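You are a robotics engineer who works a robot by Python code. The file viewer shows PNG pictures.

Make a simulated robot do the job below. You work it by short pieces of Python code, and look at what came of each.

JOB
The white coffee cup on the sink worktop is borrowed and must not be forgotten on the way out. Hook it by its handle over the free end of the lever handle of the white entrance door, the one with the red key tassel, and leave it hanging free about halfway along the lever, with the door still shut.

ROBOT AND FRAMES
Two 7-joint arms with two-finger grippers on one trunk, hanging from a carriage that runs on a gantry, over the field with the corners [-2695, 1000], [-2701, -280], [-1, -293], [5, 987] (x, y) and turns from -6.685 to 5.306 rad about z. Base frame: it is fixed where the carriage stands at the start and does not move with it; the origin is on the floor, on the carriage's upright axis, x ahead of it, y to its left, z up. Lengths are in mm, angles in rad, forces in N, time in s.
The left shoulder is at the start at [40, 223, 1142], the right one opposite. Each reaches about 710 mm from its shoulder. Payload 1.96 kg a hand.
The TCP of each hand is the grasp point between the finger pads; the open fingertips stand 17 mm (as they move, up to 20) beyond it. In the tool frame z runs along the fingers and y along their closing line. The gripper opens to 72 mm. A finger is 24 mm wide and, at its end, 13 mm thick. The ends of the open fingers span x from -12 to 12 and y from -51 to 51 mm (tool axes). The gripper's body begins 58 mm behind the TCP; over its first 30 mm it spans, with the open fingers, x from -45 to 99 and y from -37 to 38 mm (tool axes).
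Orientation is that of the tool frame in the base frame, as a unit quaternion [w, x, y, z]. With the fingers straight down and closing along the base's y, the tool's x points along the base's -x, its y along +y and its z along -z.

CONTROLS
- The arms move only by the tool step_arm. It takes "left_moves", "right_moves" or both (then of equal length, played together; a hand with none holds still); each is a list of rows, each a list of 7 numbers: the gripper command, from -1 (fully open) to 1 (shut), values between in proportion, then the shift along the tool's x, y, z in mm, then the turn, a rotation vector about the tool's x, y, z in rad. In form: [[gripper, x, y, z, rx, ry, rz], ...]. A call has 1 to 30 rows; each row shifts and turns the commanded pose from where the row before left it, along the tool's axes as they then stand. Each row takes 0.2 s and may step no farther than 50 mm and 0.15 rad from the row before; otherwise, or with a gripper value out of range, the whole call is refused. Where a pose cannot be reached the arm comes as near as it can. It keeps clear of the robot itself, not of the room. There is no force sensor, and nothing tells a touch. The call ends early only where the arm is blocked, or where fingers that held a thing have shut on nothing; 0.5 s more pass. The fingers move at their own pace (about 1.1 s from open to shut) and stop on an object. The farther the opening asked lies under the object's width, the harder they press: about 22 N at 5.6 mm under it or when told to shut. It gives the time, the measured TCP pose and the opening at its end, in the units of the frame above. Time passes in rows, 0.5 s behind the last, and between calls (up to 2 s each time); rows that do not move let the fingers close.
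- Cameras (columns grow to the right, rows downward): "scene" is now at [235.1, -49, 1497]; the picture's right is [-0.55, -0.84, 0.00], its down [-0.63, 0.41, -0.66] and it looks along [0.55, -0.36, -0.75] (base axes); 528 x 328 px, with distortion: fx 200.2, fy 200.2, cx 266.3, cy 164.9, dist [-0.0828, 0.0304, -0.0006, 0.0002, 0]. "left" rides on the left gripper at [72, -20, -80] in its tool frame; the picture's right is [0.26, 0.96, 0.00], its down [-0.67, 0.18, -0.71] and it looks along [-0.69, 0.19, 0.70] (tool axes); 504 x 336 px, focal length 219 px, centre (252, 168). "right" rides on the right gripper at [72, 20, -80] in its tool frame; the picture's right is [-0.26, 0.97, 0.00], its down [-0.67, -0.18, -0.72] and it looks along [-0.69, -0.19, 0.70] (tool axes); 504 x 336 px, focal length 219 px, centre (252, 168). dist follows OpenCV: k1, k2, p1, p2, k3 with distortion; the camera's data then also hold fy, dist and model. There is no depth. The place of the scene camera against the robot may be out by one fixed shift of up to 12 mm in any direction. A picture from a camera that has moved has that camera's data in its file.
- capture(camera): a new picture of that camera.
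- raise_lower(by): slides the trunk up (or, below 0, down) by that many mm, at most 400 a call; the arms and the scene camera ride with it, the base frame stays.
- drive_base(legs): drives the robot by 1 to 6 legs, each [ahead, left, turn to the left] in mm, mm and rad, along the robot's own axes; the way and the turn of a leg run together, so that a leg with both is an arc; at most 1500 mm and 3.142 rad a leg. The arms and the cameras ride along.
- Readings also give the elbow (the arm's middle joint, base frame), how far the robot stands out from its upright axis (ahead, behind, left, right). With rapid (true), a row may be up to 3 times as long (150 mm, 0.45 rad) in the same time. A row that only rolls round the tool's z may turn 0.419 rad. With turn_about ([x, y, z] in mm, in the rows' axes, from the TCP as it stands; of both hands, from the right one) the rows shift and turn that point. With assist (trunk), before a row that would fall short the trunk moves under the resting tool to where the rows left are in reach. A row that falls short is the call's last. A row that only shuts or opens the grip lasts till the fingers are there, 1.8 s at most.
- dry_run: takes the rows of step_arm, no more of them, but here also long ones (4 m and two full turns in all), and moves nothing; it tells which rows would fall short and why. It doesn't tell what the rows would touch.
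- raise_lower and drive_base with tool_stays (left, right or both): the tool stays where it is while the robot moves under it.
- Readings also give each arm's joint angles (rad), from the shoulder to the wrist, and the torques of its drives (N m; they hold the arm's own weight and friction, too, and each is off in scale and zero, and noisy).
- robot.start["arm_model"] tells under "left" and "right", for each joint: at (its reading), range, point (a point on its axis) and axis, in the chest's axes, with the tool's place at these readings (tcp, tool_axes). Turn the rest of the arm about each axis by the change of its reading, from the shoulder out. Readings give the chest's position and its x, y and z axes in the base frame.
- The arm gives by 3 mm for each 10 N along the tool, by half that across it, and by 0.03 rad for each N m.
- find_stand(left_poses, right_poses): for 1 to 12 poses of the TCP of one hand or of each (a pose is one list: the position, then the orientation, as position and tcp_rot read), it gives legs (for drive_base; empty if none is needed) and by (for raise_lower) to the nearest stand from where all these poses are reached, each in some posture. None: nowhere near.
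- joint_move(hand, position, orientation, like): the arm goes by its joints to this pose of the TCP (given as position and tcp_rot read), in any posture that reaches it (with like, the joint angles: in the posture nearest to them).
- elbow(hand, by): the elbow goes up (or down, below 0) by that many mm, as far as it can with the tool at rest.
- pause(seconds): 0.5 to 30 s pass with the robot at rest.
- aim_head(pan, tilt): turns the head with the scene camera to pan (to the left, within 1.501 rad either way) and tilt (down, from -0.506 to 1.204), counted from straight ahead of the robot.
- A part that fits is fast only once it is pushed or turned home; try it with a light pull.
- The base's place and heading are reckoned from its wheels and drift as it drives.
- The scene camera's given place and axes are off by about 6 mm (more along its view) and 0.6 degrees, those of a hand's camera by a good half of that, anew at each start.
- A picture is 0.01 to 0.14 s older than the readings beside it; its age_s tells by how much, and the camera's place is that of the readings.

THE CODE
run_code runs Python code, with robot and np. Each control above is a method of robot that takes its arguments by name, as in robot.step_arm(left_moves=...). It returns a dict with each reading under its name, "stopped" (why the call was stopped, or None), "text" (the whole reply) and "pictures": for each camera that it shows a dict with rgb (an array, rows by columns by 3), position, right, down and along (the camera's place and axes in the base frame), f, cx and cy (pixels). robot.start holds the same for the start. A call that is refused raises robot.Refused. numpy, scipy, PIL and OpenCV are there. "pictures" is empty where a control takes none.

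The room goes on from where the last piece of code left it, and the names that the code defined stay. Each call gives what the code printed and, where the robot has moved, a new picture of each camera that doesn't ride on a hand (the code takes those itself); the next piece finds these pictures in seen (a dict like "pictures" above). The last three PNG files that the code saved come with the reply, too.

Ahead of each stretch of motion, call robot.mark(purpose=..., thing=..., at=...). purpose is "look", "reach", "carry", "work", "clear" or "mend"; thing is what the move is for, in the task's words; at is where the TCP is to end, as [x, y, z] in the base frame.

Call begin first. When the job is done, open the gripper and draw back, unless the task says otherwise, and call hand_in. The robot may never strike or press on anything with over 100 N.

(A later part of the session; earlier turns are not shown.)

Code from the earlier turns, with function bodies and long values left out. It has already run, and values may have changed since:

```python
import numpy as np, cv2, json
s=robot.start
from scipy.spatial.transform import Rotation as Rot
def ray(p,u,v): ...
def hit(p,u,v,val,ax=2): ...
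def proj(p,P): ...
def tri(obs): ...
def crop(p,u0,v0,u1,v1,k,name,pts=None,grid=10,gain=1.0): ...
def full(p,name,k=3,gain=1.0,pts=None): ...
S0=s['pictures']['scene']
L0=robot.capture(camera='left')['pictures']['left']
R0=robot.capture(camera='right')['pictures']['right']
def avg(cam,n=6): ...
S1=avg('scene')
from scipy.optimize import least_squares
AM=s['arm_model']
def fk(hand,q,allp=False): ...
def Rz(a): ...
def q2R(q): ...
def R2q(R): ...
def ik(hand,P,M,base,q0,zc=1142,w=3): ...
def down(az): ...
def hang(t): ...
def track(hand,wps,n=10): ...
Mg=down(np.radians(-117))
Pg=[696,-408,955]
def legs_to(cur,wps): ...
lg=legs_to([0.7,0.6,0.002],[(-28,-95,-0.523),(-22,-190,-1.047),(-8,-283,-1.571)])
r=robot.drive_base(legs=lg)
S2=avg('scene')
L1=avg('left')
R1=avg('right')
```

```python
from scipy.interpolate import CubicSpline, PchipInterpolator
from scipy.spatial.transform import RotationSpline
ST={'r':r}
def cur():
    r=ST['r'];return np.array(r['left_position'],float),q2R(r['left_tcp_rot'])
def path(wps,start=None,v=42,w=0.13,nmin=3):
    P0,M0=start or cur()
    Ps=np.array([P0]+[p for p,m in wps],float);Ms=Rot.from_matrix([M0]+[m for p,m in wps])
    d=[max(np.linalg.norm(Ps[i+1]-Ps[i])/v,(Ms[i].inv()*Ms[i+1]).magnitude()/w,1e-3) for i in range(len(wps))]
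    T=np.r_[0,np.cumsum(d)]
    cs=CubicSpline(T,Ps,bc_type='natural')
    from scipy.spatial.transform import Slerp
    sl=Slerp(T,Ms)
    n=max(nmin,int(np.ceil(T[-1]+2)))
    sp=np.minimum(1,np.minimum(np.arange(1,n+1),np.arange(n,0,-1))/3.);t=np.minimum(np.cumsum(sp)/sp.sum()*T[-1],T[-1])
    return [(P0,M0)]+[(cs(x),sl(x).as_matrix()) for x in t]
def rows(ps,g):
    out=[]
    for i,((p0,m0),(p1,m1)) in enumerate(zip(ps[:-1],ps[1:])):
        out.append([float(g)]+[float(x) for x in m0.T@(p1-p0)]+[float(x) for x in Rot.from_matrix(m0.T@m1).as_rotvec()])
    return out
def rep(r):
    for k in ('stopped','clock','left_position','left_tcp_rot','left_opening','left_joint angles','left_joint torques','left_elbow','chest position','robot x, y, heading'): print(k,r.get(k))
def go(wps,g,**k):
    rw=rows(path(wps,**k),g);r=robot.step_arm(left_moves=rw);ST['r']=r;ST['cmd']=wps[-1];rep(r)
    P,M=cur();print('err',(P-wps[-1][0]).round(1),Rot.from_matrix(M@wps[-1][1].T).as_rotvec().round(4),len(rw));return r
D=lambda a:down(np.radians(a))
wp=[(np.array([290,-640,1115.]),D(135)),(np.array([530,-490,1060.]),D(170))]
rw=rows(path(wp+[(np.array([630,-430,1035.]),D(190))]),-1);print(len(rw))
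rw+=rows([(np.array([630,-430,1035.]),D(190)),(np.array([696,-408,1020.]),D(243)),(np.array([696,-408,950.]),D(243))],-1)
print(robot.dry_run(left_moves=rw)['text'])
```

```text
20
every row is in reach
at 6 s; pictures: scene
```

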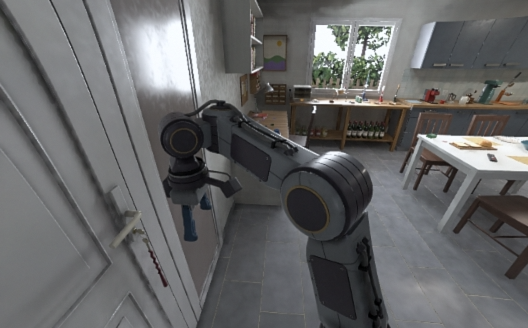

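```python
robot.mark(purpose="reach",thing="white coffee cup",at=[696,-408,955])
ST['r']=robot.aim_head(pan=1.4,tilt=0.75)
S3=avg('scene')
r=go(wp,-1)
def shot(n=6):
    p=avg('left',n);p['P'],p['M']=cur();return p
LA=shot();full(LA,'l.png',3)
u,v=proj(S3,[696,-408,945])[0].astype(int);crop(S3,u-30,v-25,u+35,v+25,16,'a.png',gain=1.3)
u,v=proj(LA,[696,-408,945])[0].astype(int);crop(LA,u-70,v-50,u+50,v+50,10,'b.png',gain=1.3)
```

```text
stopped None
clock 13.9
left_position [529.1, -487.8, 1058.2]
left_tcp_rot [-0.003, 0.088, 0.996, -0.001]
left_opening 72.1
left_joint angles [2.789, 0.267, -1.241, 1.829, -0.421, -0.908, 0.49]
left_joint torques [5.02, -10.86, -2.13, -5.43, 0.06, 0.13, -0.07]
left_elbow [306.0, -417.9, 1370.6]
chest position [-10.6, -284.3, 1142.9]
robot x, y, heading [-9.4, -284.2, -1.57]
err [-0.9  2.2 -1.8] [-0.0015  0.0062 -0.0017] 17
at 14 s; pictures: scene, l.png, a.png, b.png
```

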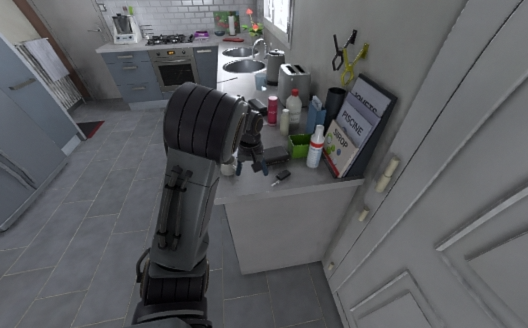

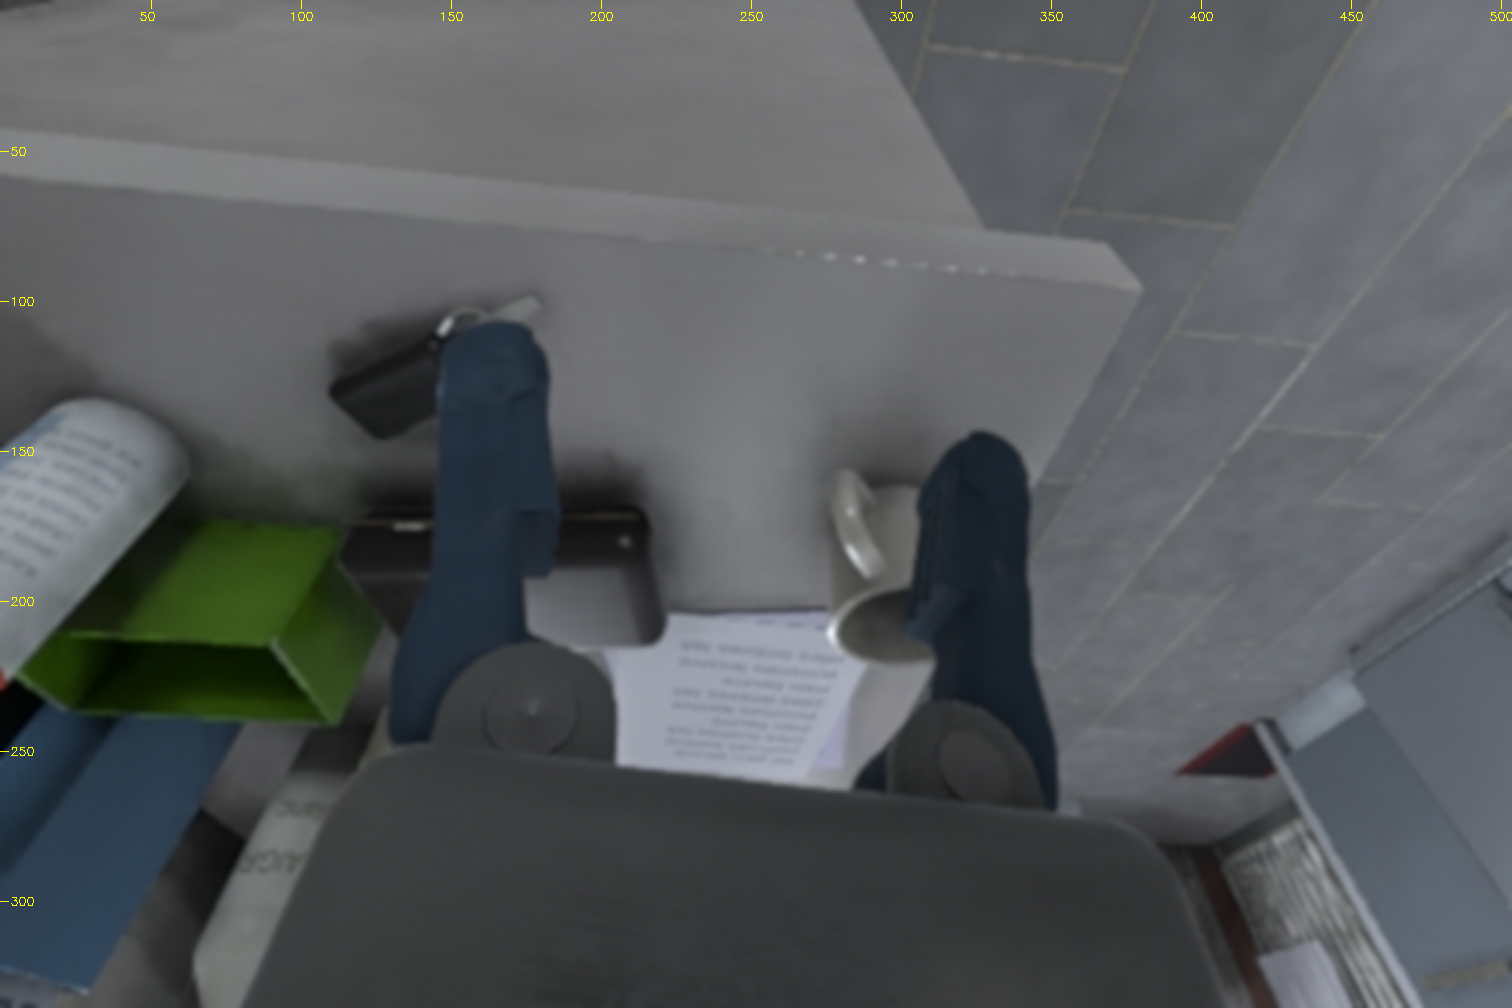

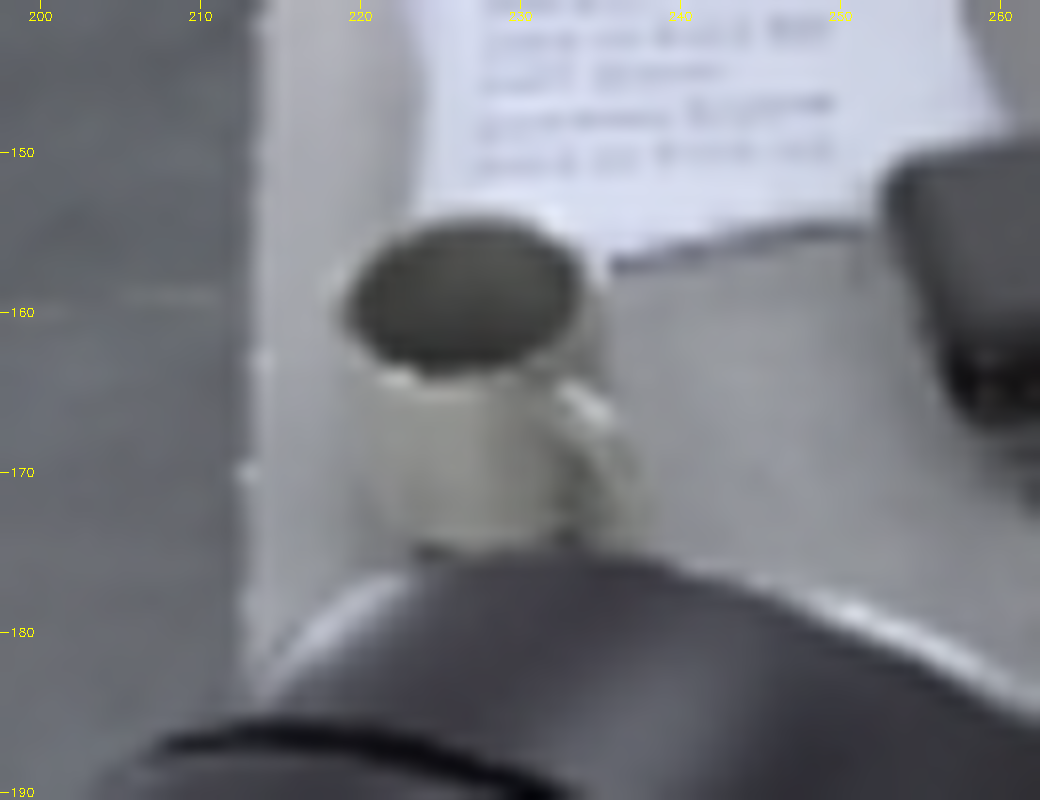

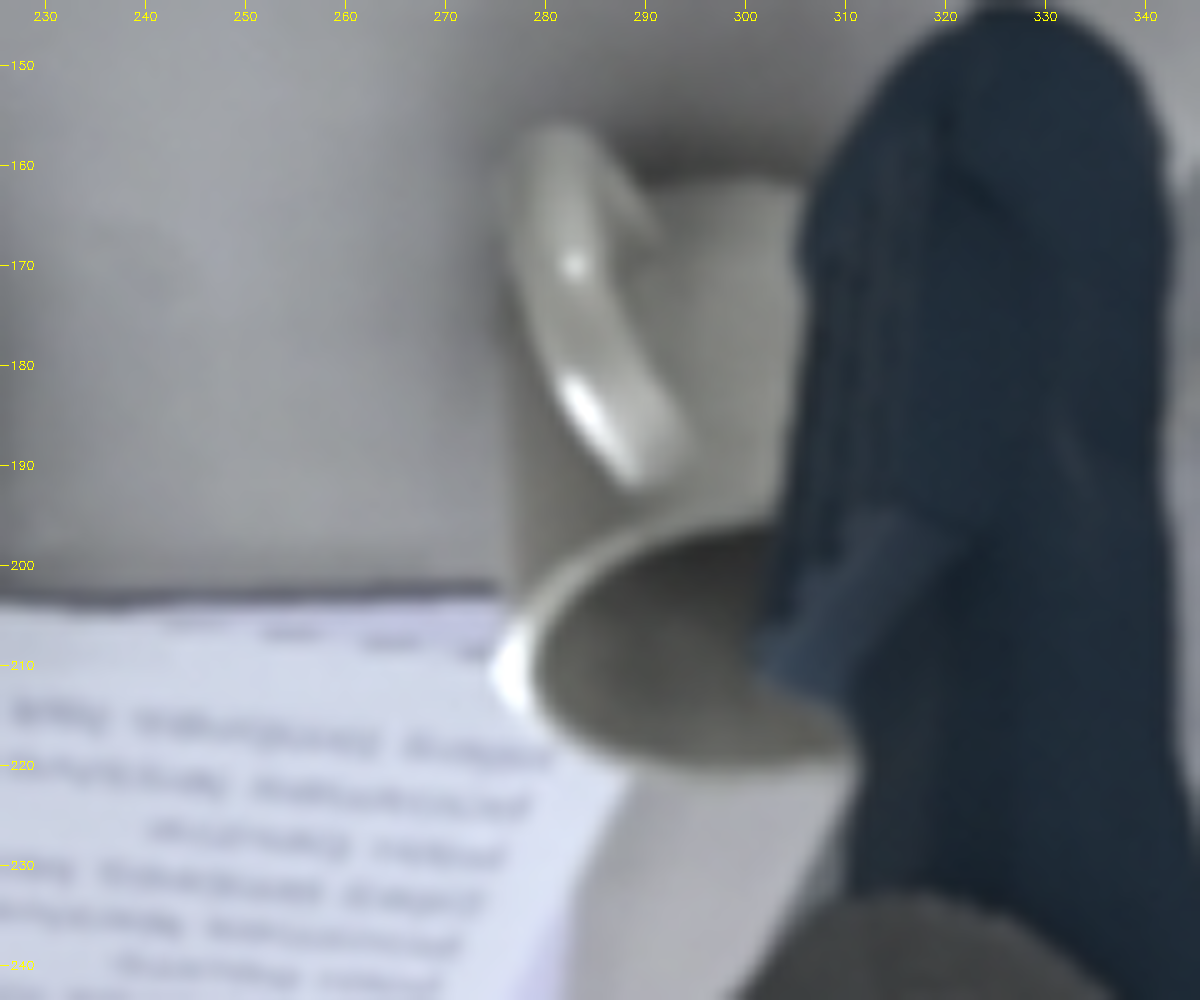

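```python
def circ(c,R,n=72):
    a=np.linspace(0,2*np.pi,n,endpoint=False);return np.stack([c[0]+R*np.cos(a),c[1]+R*np.sin(a),np.full(n,c[2])],1)
def fitc(P):
    A=np.c_[2*P[:,:2],np.ones(len(P))];b=(P[:,:2]**2).sum(1);x=np.linalg.lstsq(A,b,rcond=None)[0]
    R=np.sqrt(x[2]+x[0]**2+x[1]**2);return x[:2].round(1),round(R,1),np.std(np.linalg.norm(P[:,:2]-x[:2],axis=1)).round(2)
inA=[(302,195.7),(295,196.7),(288,199.5),(282,204),(278.8,210),(281,215.5),(287,219),(295,220.5),(303,220.5),(310,219.3)]
inR0=[(272.4,188.7),(274.5,184.5),(278.5,181.7),(284,181),(290,182.3),(294,185.5),(294.7,189),(291,193.2),(283,195.2),(276,193.5)]
inL0=[(0,162.5),(5,164.5),(11,169),(15,174.5),(12,178),(5,179),(0,178.7)]
inS0=[(270.8,138.5),(273,135),(278.5,133.3),(283.5,135),(285.8,138.5),(284,142),(279,143.5),(273.5,142)]
for z in (965,970,975,980,985):
    print(z,[fitc(np.array([hit(p,*uv,z) for uv in pts])) for p,pts in ((LA,inA),(R0,inR0),(L0,inL0),(S0,inS0))])
print(tri([(R0,299,123),(L0,30,92),(LA,380,96)]))
print(tri([(S0,293.5,147.5),(R0,265.5,168.5),(LA,281,164),(S1,125.3,269)]))
```

```text
965 [(array([ 703.7, -403. ]), np.float64(30.7), np.float64(0.38)), (array([ 699.2, -405.6]), np.float64(29.3), np.float64(0.84)), (array([ 702.6, -414. ]), np.float64(29.7), np.float64(0.88)), (array([ 714.4, -419.1]), np.float64(30.0), np.float64(0.54))]
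970 [(array([ 696.5, -405.6]), np.float64(29.8), np.float64(0.37)), (array([ 692.9, -405.1]), np.float64(28.9), np.float64(0.83)), (array([ 695.4, -407.1]), np.float64(29.1), np.float64(0.86)), (array([ 709.9, -415.6]), np.float64(29.7), np.float64(0.53))]
975 [(array([ 689.4, -408.2]), np.float64(28.9), np.float64(0.36)), (array([ 686.6, -404.6]), np.float64(28.4), np.float64(0.82)), (array([ 688.2, -400.3]), np.float64(28.6), np.float64(0.84)), (array([ 705.4, -412.1]), np.float64(29.4), np.float64(0.53))]
980 [(array([ 682.2, -410.8]), np.float64(28.0), np.float64(0.35)), (array([ 680.4, -404.1]), np.float64(28.0), np.float64(0.81)), (array([ 681. , -393.5]), np.float64(28.1), np.float64(0.83)), (array([ 700.9, -408.6]), np.float64(29.1), np.float64(0.52))]
985 [(array([ 675. , -413.4]), np.float64(27.1), np.float64(0.34)), (array([ 674.1, -403.6]), np.float64(27.6), np.float64(0.8)), (array([ 673.8, -386.7]), np.float64(27.6), np.float64(0.81)), (array([ 696.4, -405.2]), np.float64(28.8), np.float64(0.52))]
(array([ 557.26686109, -339.0672253 ,  902.9374875 ]), [4.8, 1.2, 4.0])
(array([ 639.19492096, -442.44409667,  951.00575897]), [9.1, 8.7, 4.2, 4.8])
at 14 s; pictures: none, as the robot has not moved
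```

```python
r=go([(np.array([640,-392,1030.]),D(174))],-1)
LB=shot();full(LB,'l.png',2)
u,v=proj(LB,[685,-412,940])[0].astype(int);crop(LB,u-65,v-65,u+65,v+65,8,'b.png',gain=1.4)
```

```text
stopped None
clock 15.6
left_position [639.6, -391.8, 1030.6]
left_tcp_rot [0.002, 0.052, 0.999, -0.001]
left_opening 72.1
left_joint angles [2.871, 0.67, -1.499, 1.433, -0.415, -0.979, 0.305]
left_joint torques [2.07, -15.59, -1.84, -5.59, 0.1, 0.04, -0.12]
left_elbow [396.5, -380.2, 1322.4]
chest position [-10.6, -284.3, 1142.9]
robot x, y, heading [-9.4, -284.2, -1.57]
err [-0.4  0.2  0.6] [-0.0022 -0.0039  0.0007] 6
at 16 s; pictures: scene, l.png, b.png
```

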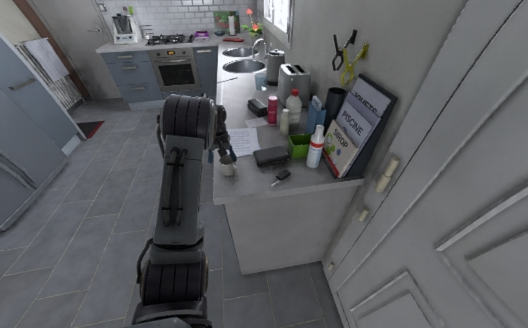

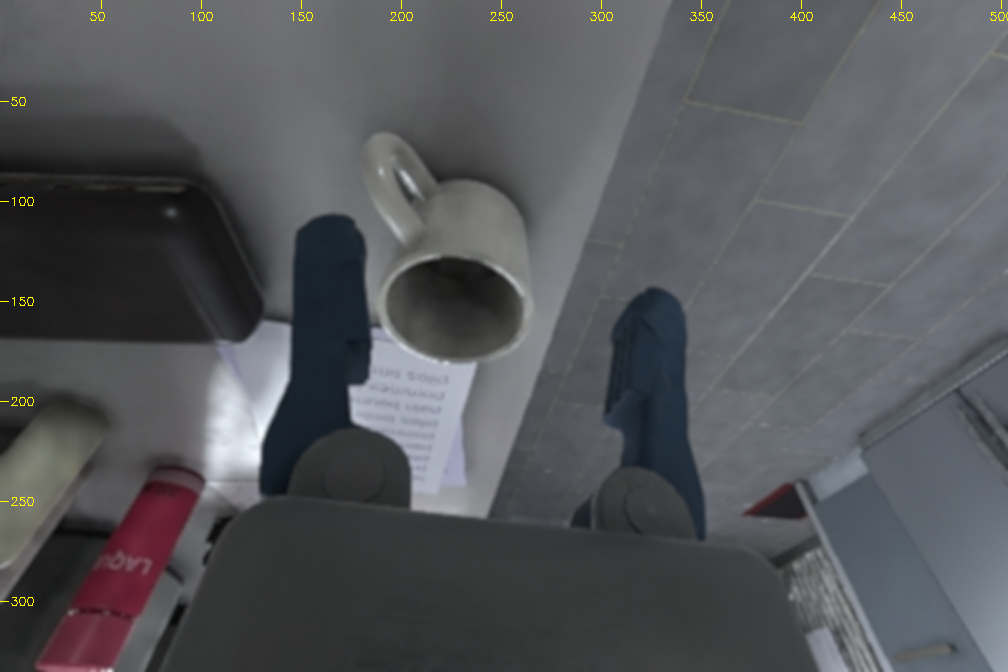

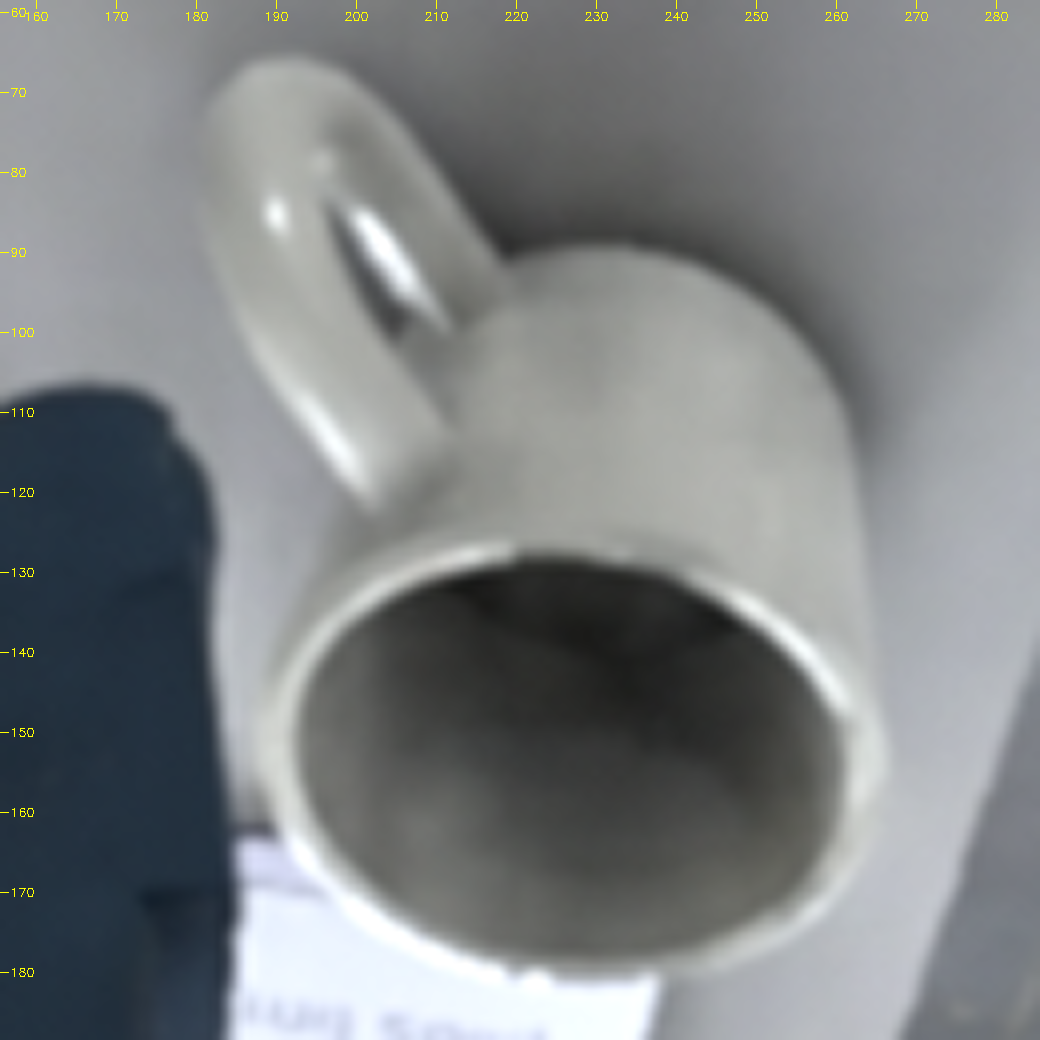

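```python
inB=[(192.6,151),(194.5,142.5),(201,134.5),(211,129.5),(223,128),(236,129.5),(248,135),(257,143.5),(261,155),(258,166.5),(248,174.5),(232,178.5),(216,176.8),(203,170.5),(195,161)]
outB=[(187.8,152),(266.3,154),(191,164),(231,181),(256,173.5),(262.5,166),(191,140),(197,132.5)]
for z in (967,969,970,971,973):
    print(z,[fitc(np.array([hit(p,*uv,z) for uv in pts])) for p,pts in ((LA,inA),(LB,inB),(LB,outB))])
hB=[(191,65.6),(185,67.8),(181.2,73.5),(180.3,84),(182.5,94),(187,103.5),(193,112),(199,119.5),(198,67.5),(204,72.5),(210,80),(216,88),(197,87),(200,95),(204,101),(209,108),(200,86),(204,93),(208,98)]
hA=[(281.5,155.8),(277,159),(276,166),(278,175),(281.5,184),(286,190.5),(286,159),(289.5,164),(286.5,171),(289,178.5),(293,185)]
hR=[(267.5,164),(264.5,166.5),(263.5,171),(265,176),(268.5,180),(272,165.8),(267.7,170.5),(269,173.5),(271.5,176),(270,170)]
hS0=[(294.8,147.5),(293.3,143.8),(290,142.2),(293.5,150.5),(289.5,151.8),(291.8,147.5),(289,145),(289.5,148.8),(287,144.7)]
hS1=[(127.3,268.5),(124.5,265),(119,264.7),(114,266.3),(125.5,273),(120,277),(124,270),(121,268.3),(116,270.3),(121,272.3),(118,274)]
def hcurve(x,n=200):
    az,a,b,h,e,rt=x[:6];t=np.linspace(-np.pi/2,np.pi/2,n)
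    rr=31+a*np.abs(np.cos(t))**(2/e);zz=h+b*np.sign(t)*np.abs(np.sin(t))**(2/e)
    return rr,zz
def h3(x,c,n=400):
    rr,zz=hcurve(x,n);return np.stack([c[0]+rr*np.cos(x[0]),c[1]+rr*np.sin(x[0]),zz],1)
inS1=[(84,278.5),(87,273),(94,267),(102,263.5),(107,263.7),(109.3,267),(106,274),(99,279),(90,281.7),(86,281)]
ZT=970.
V=[(LB,hB,inB,1),(LA,hA,inA,.7),(R0,hR,inR0,.5),(S0,hS0,inS0,.45),(S1,hS1,inS1,.5)]
CS=[fitc(np.array([hit(p,*uv,ZT) for uv in i]))[0] for p,h,i,w in V]
RS=[[ray(p,*uv) for uv in h] for p,h,i,w in V]
def res(x):
    out=[]
    for (p,h,i,w),c,rs in zip(V,CS,RS):
        H=h3(x,c);n=np.array([-np.sin(x[0]),np.cos(x[0]),0]);A=np.eye(3)+(x[5]/x[6]-1)*np.outer(n,n)
        for o,d in rs:
            d2=A@d;d2/=np.linalg.norm(d2)
            out.append(w*(np.linalg.norm(np.cross((H-o)@A,d2),axis=1).min()-x[5]))
    return np.array(out)
f=least_squares(res,[np.radians(213),32,20,937,2.5,4.5,5.5],x_scale=[.02,1,1,1,.2,.5,.5],loss='soft_l1',f_scale=.5)
HX=f.x;print(np.degrees(HX[0]),HX.round(2),f.fun.std())
crop(LB,170,55,275,190,8,'b.png',gain=1.4,pts=np.r_[proj(LB,h3(HX,CS[0],50)),proj(LB,circ([*CS[0],968],33)),proj(LB,circ([*CS[0],903],31))])
crop(S1,75,250,135,300,16,'a.png',gain=1.3,pts=np.r_[proj(S1,h3(HX,CS[4],50)),proj(S1,circ([*CS[4],968],33)),proj(S1,circ([*CS[4],903],31))])
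crop(S0,260,125,305,165,20,'c.png',gain=1.3,pts=np.r_[proj(S0,h3(HX,CS[3],50)),proj(S0,circ([*CS[3],968],33)),proj(S0,circ([*CS[3],903],31))])
```

```text
967 [(array([ 700.8, -404. ]), np.float64(30.3), np.float64(0.37)), (array([ 698.1, -403.3]), np.float64(30.0), np.float64(0.2)), (array([ 698.2, -403.3]), np.float64(34.0), np.float64(0.53))]
969 [(array([ 698. , -405.1]), np.float64(30.0), np.float64(0.37)), (array([ 696.2, -403.3]), np.float64(29.6), np.float64(0.2)), (array([ 696.4, -403.3]), np.float64(33.5), np.float64(0.52))]
970 [(array([ 696.5, -405.6]), np.float64(29.8), np.float64(0.37)), (array([ 695.3, -403.3]), np.float64(29.4), np.float64(0.2)), (array([ 695.4, -403.2]), np.float64(33.3), np.float64(0.52))]
971 [(array([ 695.1, -406.1]), np.float64(29.6), np.float64(0.37)), (array([ 694.3, -403.3]), np.float64(29.2), np.float64(0.2)), (array([ 694.5, -403.2]), np.float64(33.0), np.float64(0.51))]
973 [(array([ 692.2, -407.1]), np.float64(29.3), np.float64(0.36)), (array([ 692.4, -403.3]), np.float64(28.8), np.float64(0.19)), (array([ 692.6, -403.2]), np.float64(32.5), np.float64(0.5))]
222.1322565145173 [3.8800e+00 3.8720e+01 2.0070e+01 9.3973e+02 2.0600e+00 5.0000e-02
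 2.6090e+01] 0.017767861709009736
at 16 s; pictures: b.png, a.png, c.png
```

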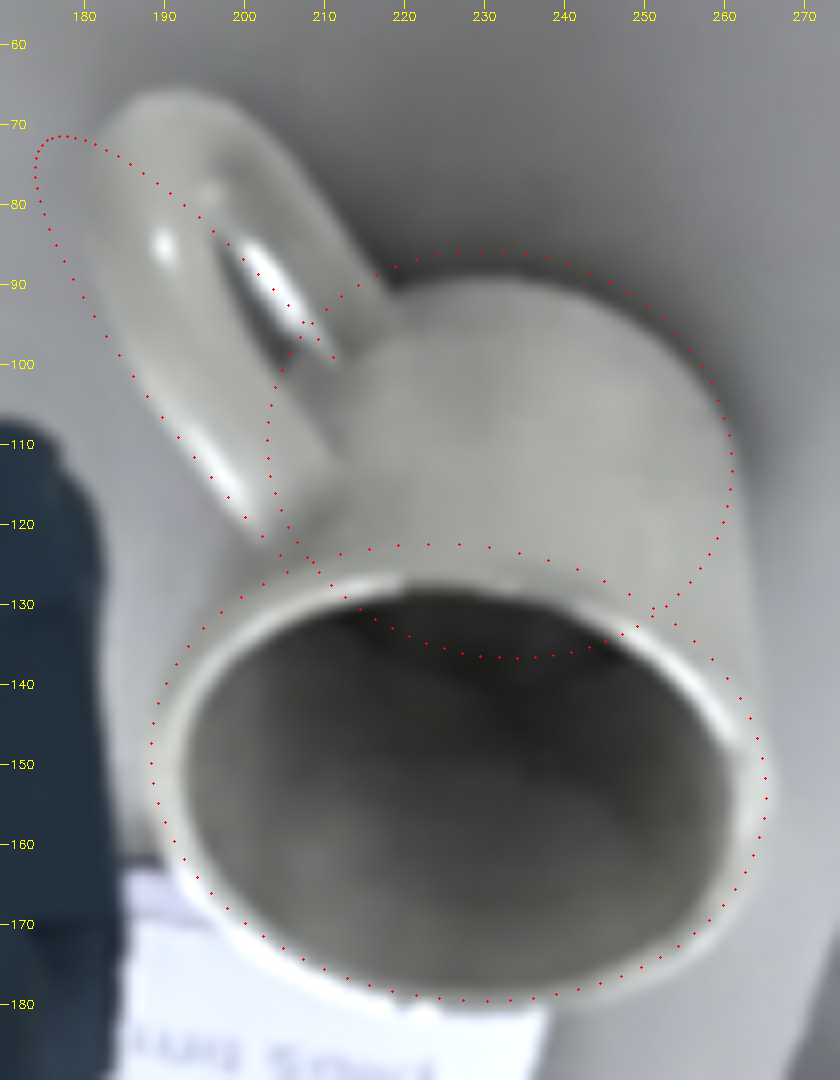

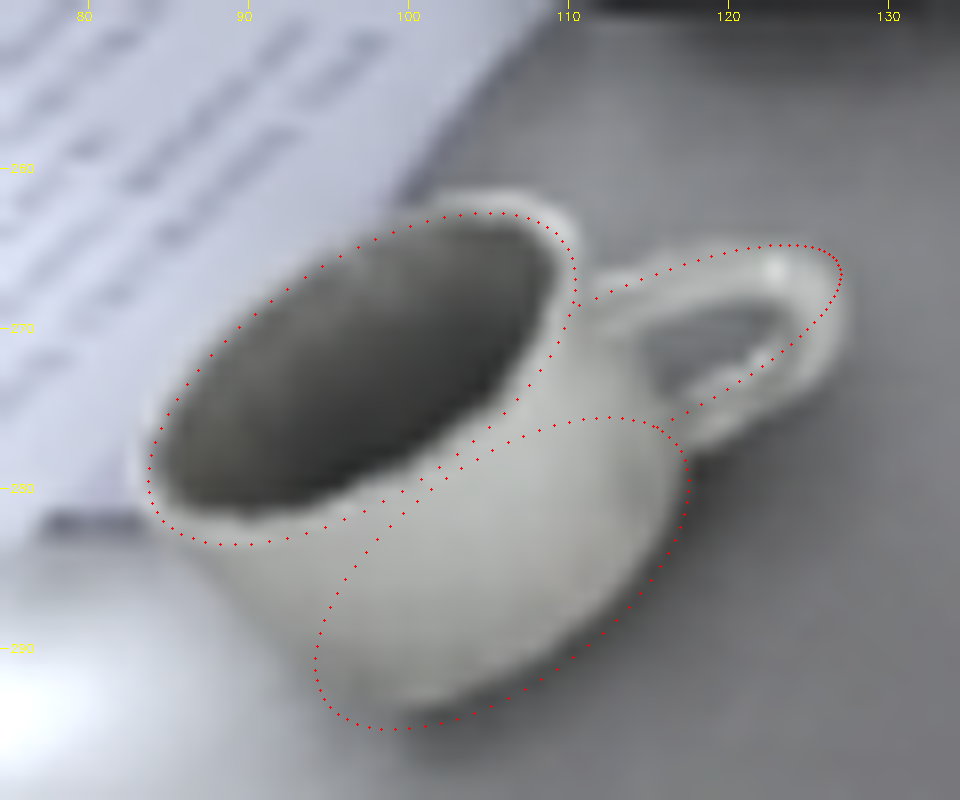

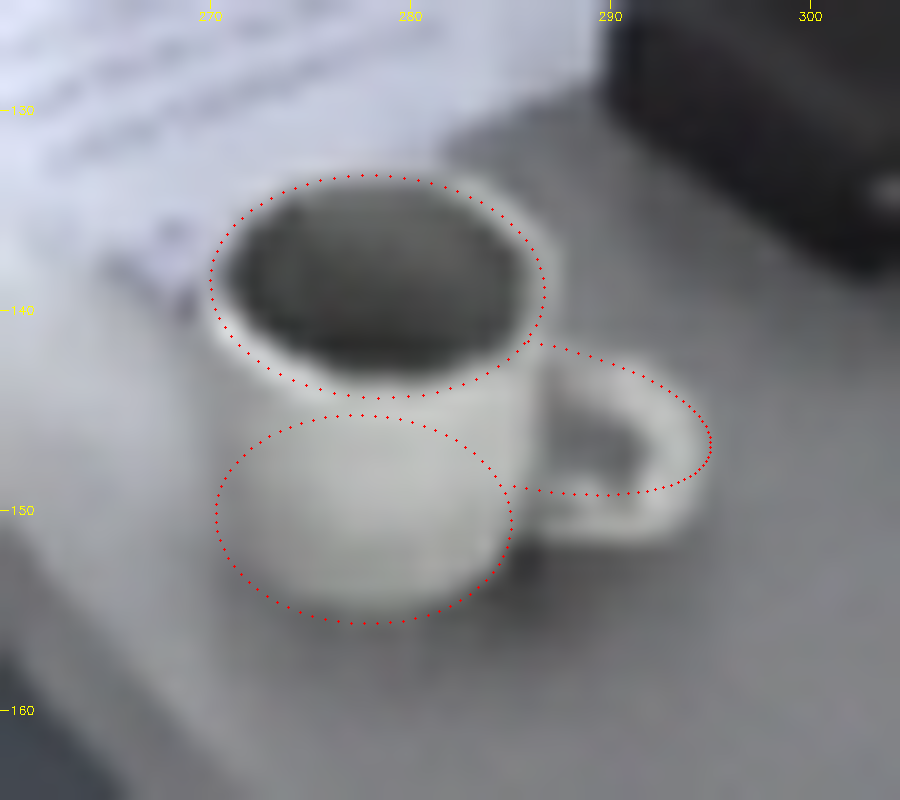

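```python
for ratio in (1.3,1.0):
  f=least_squares(lambda x:res(np.r_[x,x[5]*ratio]),[np.radians(213),32,20,937,2.5,4.5],x_scale=[.02,1,1,1,.2,.5],loss='soft_l1',f_scale=.5)
  HX=f.x;print(np.degrees(HX[0]),HX.round(2).tolist(),f.fun.std())
crop(LB,170,55,275,190,8,'b.png',gain=1.4,pts=np.r_[proj(LB,h3(HX,CS[0],50)),proj(LB,circ([*CS[0],968],33)),proj(LB,circ([*CS[0],906],30))])
crop(S1,75,250,135,300,16,'a.png',gain=1.3,pts=np.r_[proj(S1,h3(HX,CS[4],50)),proj(S1,circ([*CS[4],968],33))])
crop(R0,255,155,305,200,20,'c.png',gain=1.3,pts=np.r_[proj(R0,h3(HX,CS[2],50)),proj(R0,circ([*CS[2],968],33))])
```

```text
214.08050256645907 [3.74, 32.99, 19.65, 941.25, 2.69, 4.5] 0.4921297050312048
214.2030289660413 [3.74, 32.18, 19.65, 941.15, 2.72, 5.54] 0.5733050447772665
at 16 s; pictures: b.png, a.png, c.png
```

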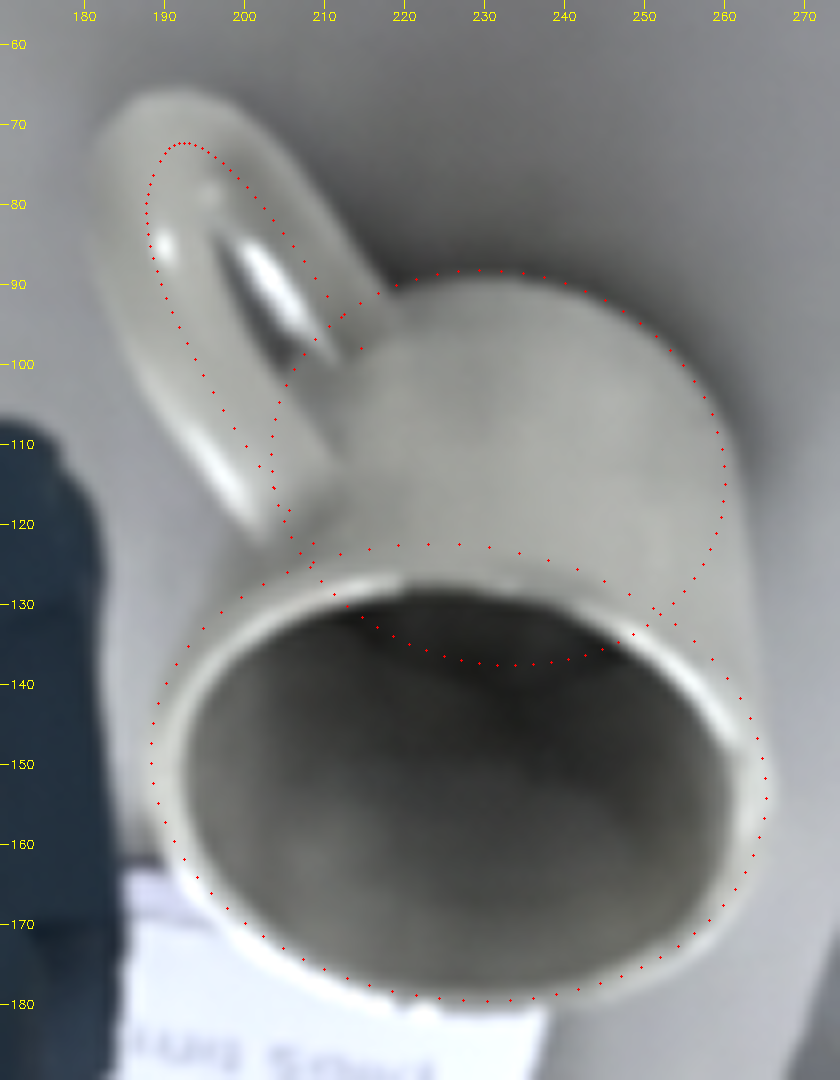

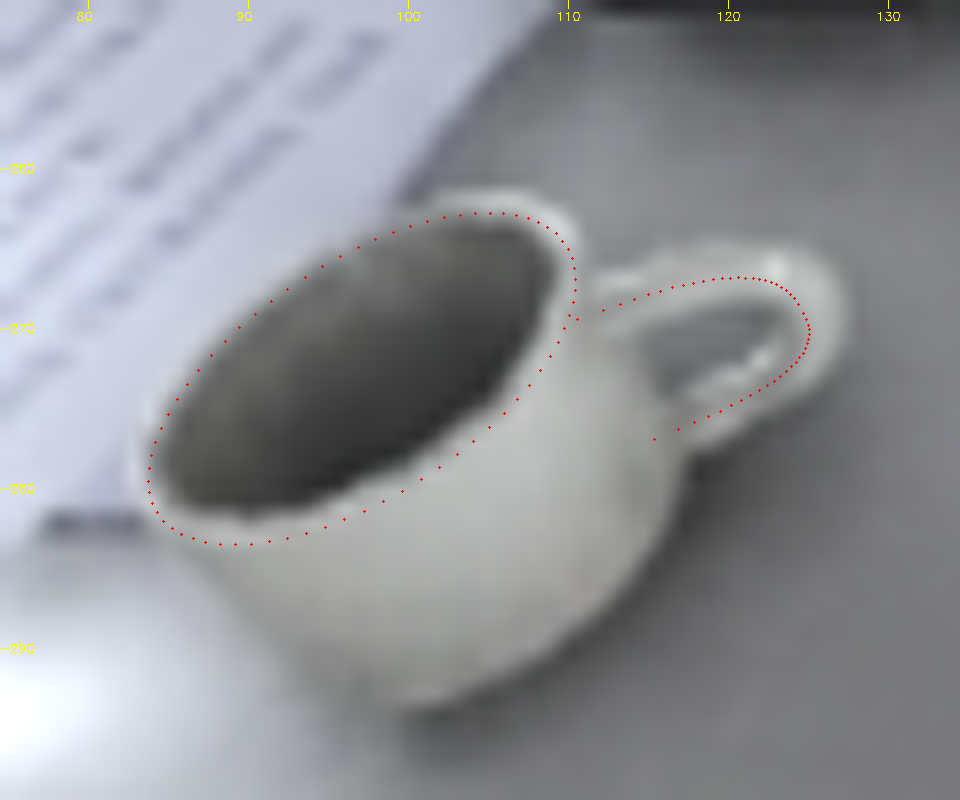

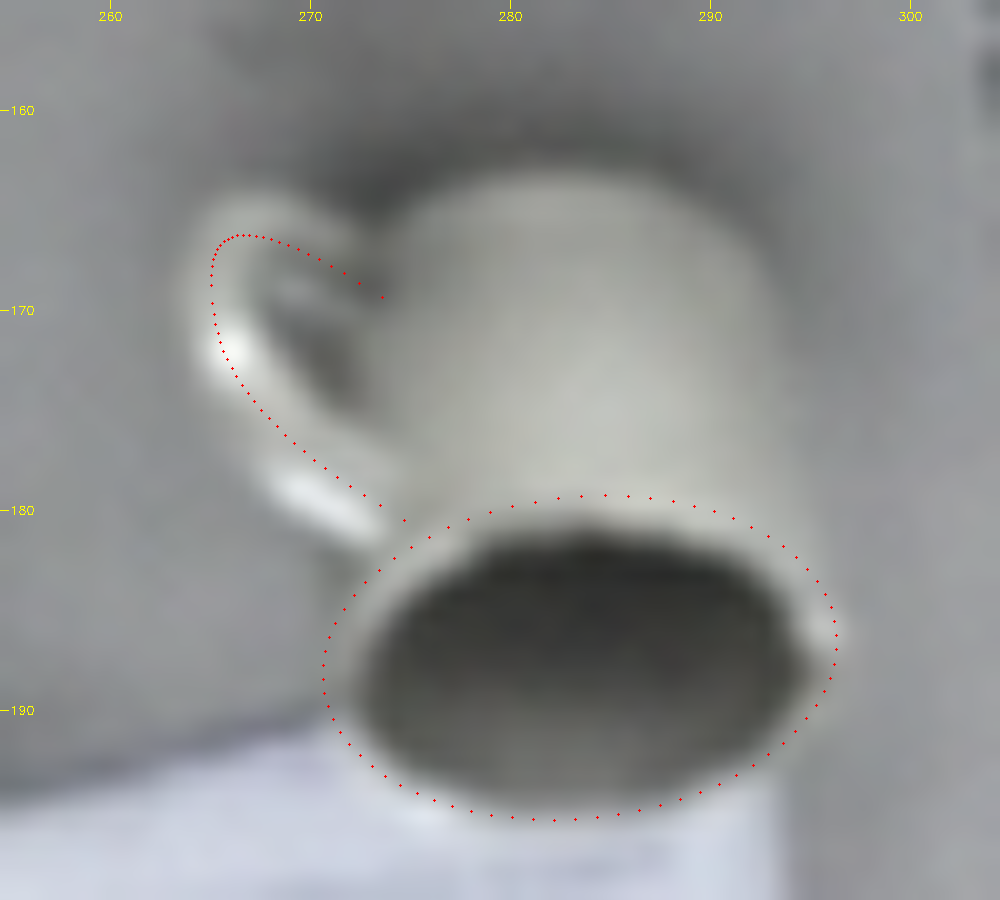

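```python
r=go([(np.array([678,-400,1018.]),D(203)),(np.array([695.5,-403.5,999.]),D(214))],-1)
LC=shot();full(LC,'l.png',2)
def T2W(p,X): return np.atleast_2d(X)@p['M'].T+p['P']
ft=np.array([[x,y,z] for y in(-36,36) for x in (-12,12) for z in (-20,-10,0,10,17)],float)
crop(LC,130,20,360,230,5,'b.png',gain=1.8,pts=np.r_[proj(LC,h3(HX,CS[0],50)),proj(LC,circ([*CS[0],970],29.4)),proj(LC,T2W(LC,ft))])
```

```text
stopped None
clock 17.6
left_position [694.0, -401.3, 1001.4]
left_tcp_rot [0.002, -0.296, 0.955, 0.001]
left_opening 72.1
left_joint angles [2.892, 0.942, -1.314, 1.058, -0.086, -1.115, 0.826]
left_joint torques [1.84, -18.45, -0.32, -5.93, 0.07, 0.08, -0.01]
left_elbow [436.1, -363.2, 1265.7]
chest position [-10.6, -284.3, 1142.9]
robot x, y, heading [-9.4, -284.2, -1.57]
err [-1.5  2.2  2.4] [ 0.0031 -0.0032  0.0077] 8
at 18 s; pictures: scene, l.png, b.png
```

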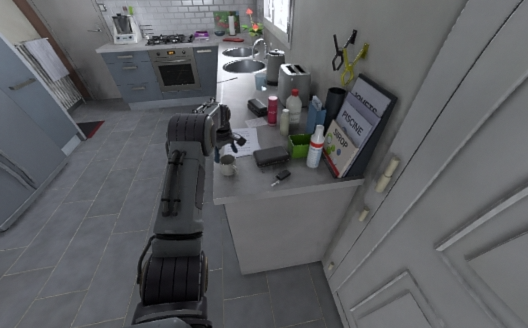

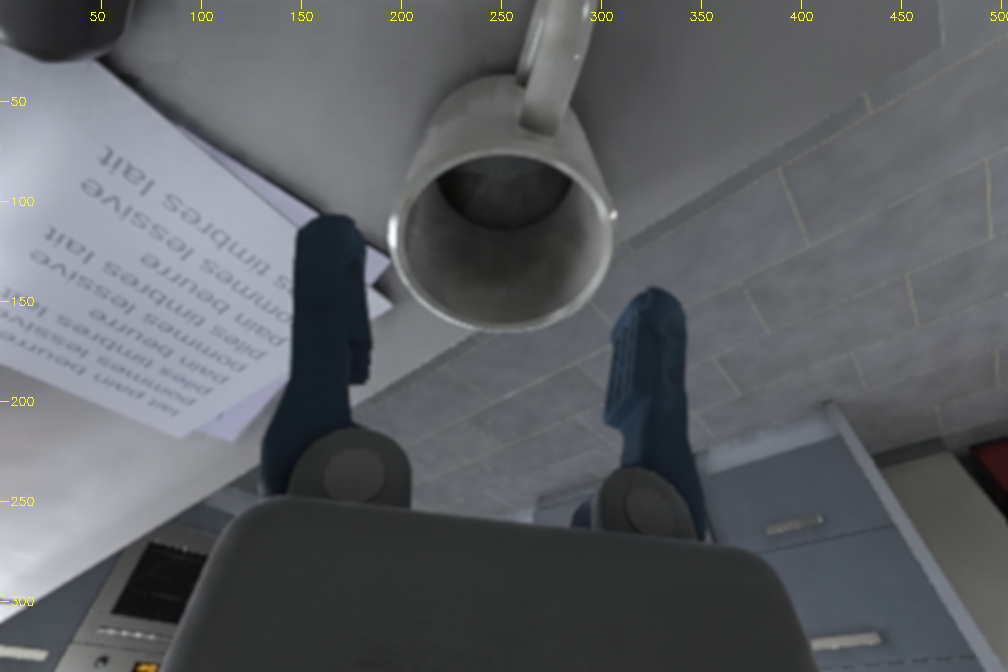

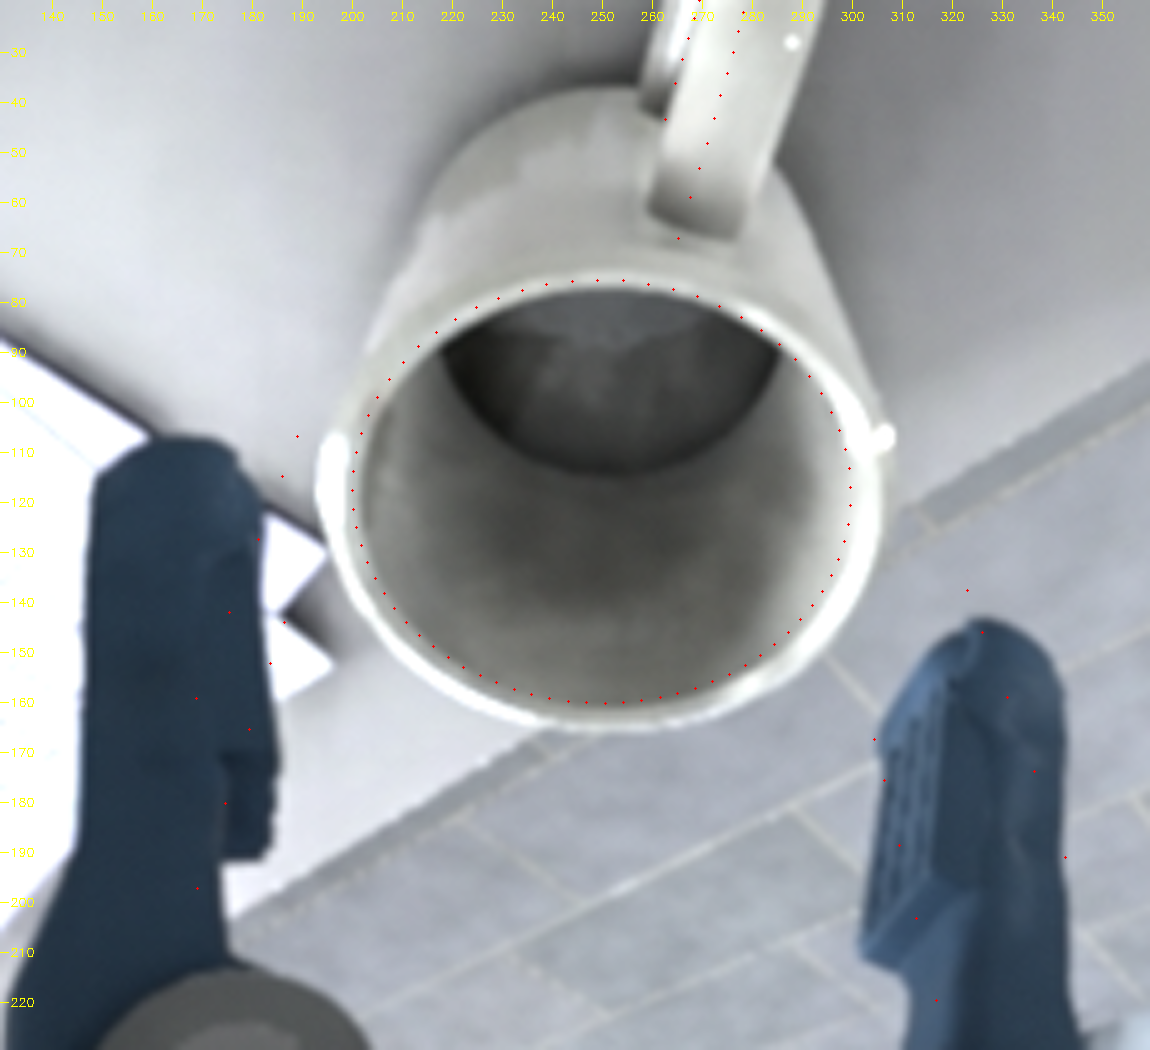

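```python
def toolcam(p):
    q=dict(p);M=p['M'];q['position']=M.T@(p['position']-p['P'])
    for k in('right','down','along'):q[k]=M.T@p[k]
    return q
TC=toolcam(LC);print({k:np.round(TC[k],3) for k in('position','right','down','along')},TC['f'],TC['cx'],TC['cy'])
def sym(a,b):
    o,r1=ray(TC,*a);o,r2=ray(TC,*b)
    f=least_squares(lambda x:np.r_[proj(TC,[x[0],-x[1],x[2]])[0]-a,proj(TC,x)[0]-b],[0,36,0]);return f.x.round(1),f.fun.round(1)
print(sym((174,171),(315,198)),sym((184,191),(302,211)),sym((176.5,238),(323.5,257.5)),sym((182,122),(306,166)))
crop(LC,125,95,215,270,6,'a.png',gain=2.8);crop(LC,275,130,365,285,6,'b.png',gain=2.8)
crop(LC,185,60,315,175,8,'c.png',gain=1.3)
inC=[(200,118),(203,102),(211,90),(226,80.5),(250,77.3),(272,81),(286,89),(297,105),(299.5,120),(293,140),(275,155),(250,160.5),(226,155),(207,139)]
for z in (967,969,970,971,973):
    print(z,[fitc(np.array([hit(p,*uv,z) for uv in pts])) for p,pts in ((LA,inA),(LB,inB),(LC,inC))])
```

```text
{'position': array([ 73.35 , -20.945, -78.64 ]), 'right': array([ 0.261,  0.965, -0.001]), 'down': array([-0.675,  0.182, -0.715]), 'along': array([-0.69 ,  0.187,  0.699])} 218.9 252.0 168.0
(array([-10. ,  37.1,  -6.8]), array([-0.2,  1.2,  0.2, -1.4])) (array([-15.5,  30.8, -13.1]), array([-0.1,  0.6,  0.1, -0.7])) (array([ -0.2,  27.4, -44.2]), array([-0.1,  1. ,  0.1, -1.2])) (array([-14.6,  42.4,  31.1]), array([-1.7,  8.2,  1.9, -9.2]))
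967 [(array([ 700.8, -404. ]), np.float64(30.3), np.float64(0.37)), (array([ 698.1, -403.3]), np.float64(30.0), np.float64(0.2)), (array([ 696.9, -401.6]), np.float64(30.3), np.float64(0.29))]
969 [(array([ 698. , -405.1]), np.float64(30.0), np.float64(0.37)), (array([ 696.2, -403.3]), np.float64(29.6), np.float64(0.2)), (array([ 696. , -402.6]), np.float64(29.7), np.float64(0.28))]
970 [(array([ 696.5, -405.6]), np.float64(29.8), np.float64(0.37)), (array([ 695.3, -403.3]), np.float64(29.4), np.float64(0.2)), (array([ 695.5, -403.1]), np.float64(29.5), np.float64(0.28))]
971 [(array([ 695.1, -406.1]), np.float64(29.6), np.float64(0.37)), (array([ 694.3, -403.3]), np.float64(29.2), np.float64(0.2)), (array([ 695. , -403.6]), np.float64(29.2), np.float64(0.28))]
973 [(array([ 692.2, -407.1]), np.float64(29.3), np.float64(0.36)), (array([ 692.4, -403.3]), np.float64(28.8), np.float64(0.19)), (array([ 694.1, -404.7]), np.float64(28.7), np.float64(0.27))]
at 18 s; pictures: a.png, b.png, c.png
```

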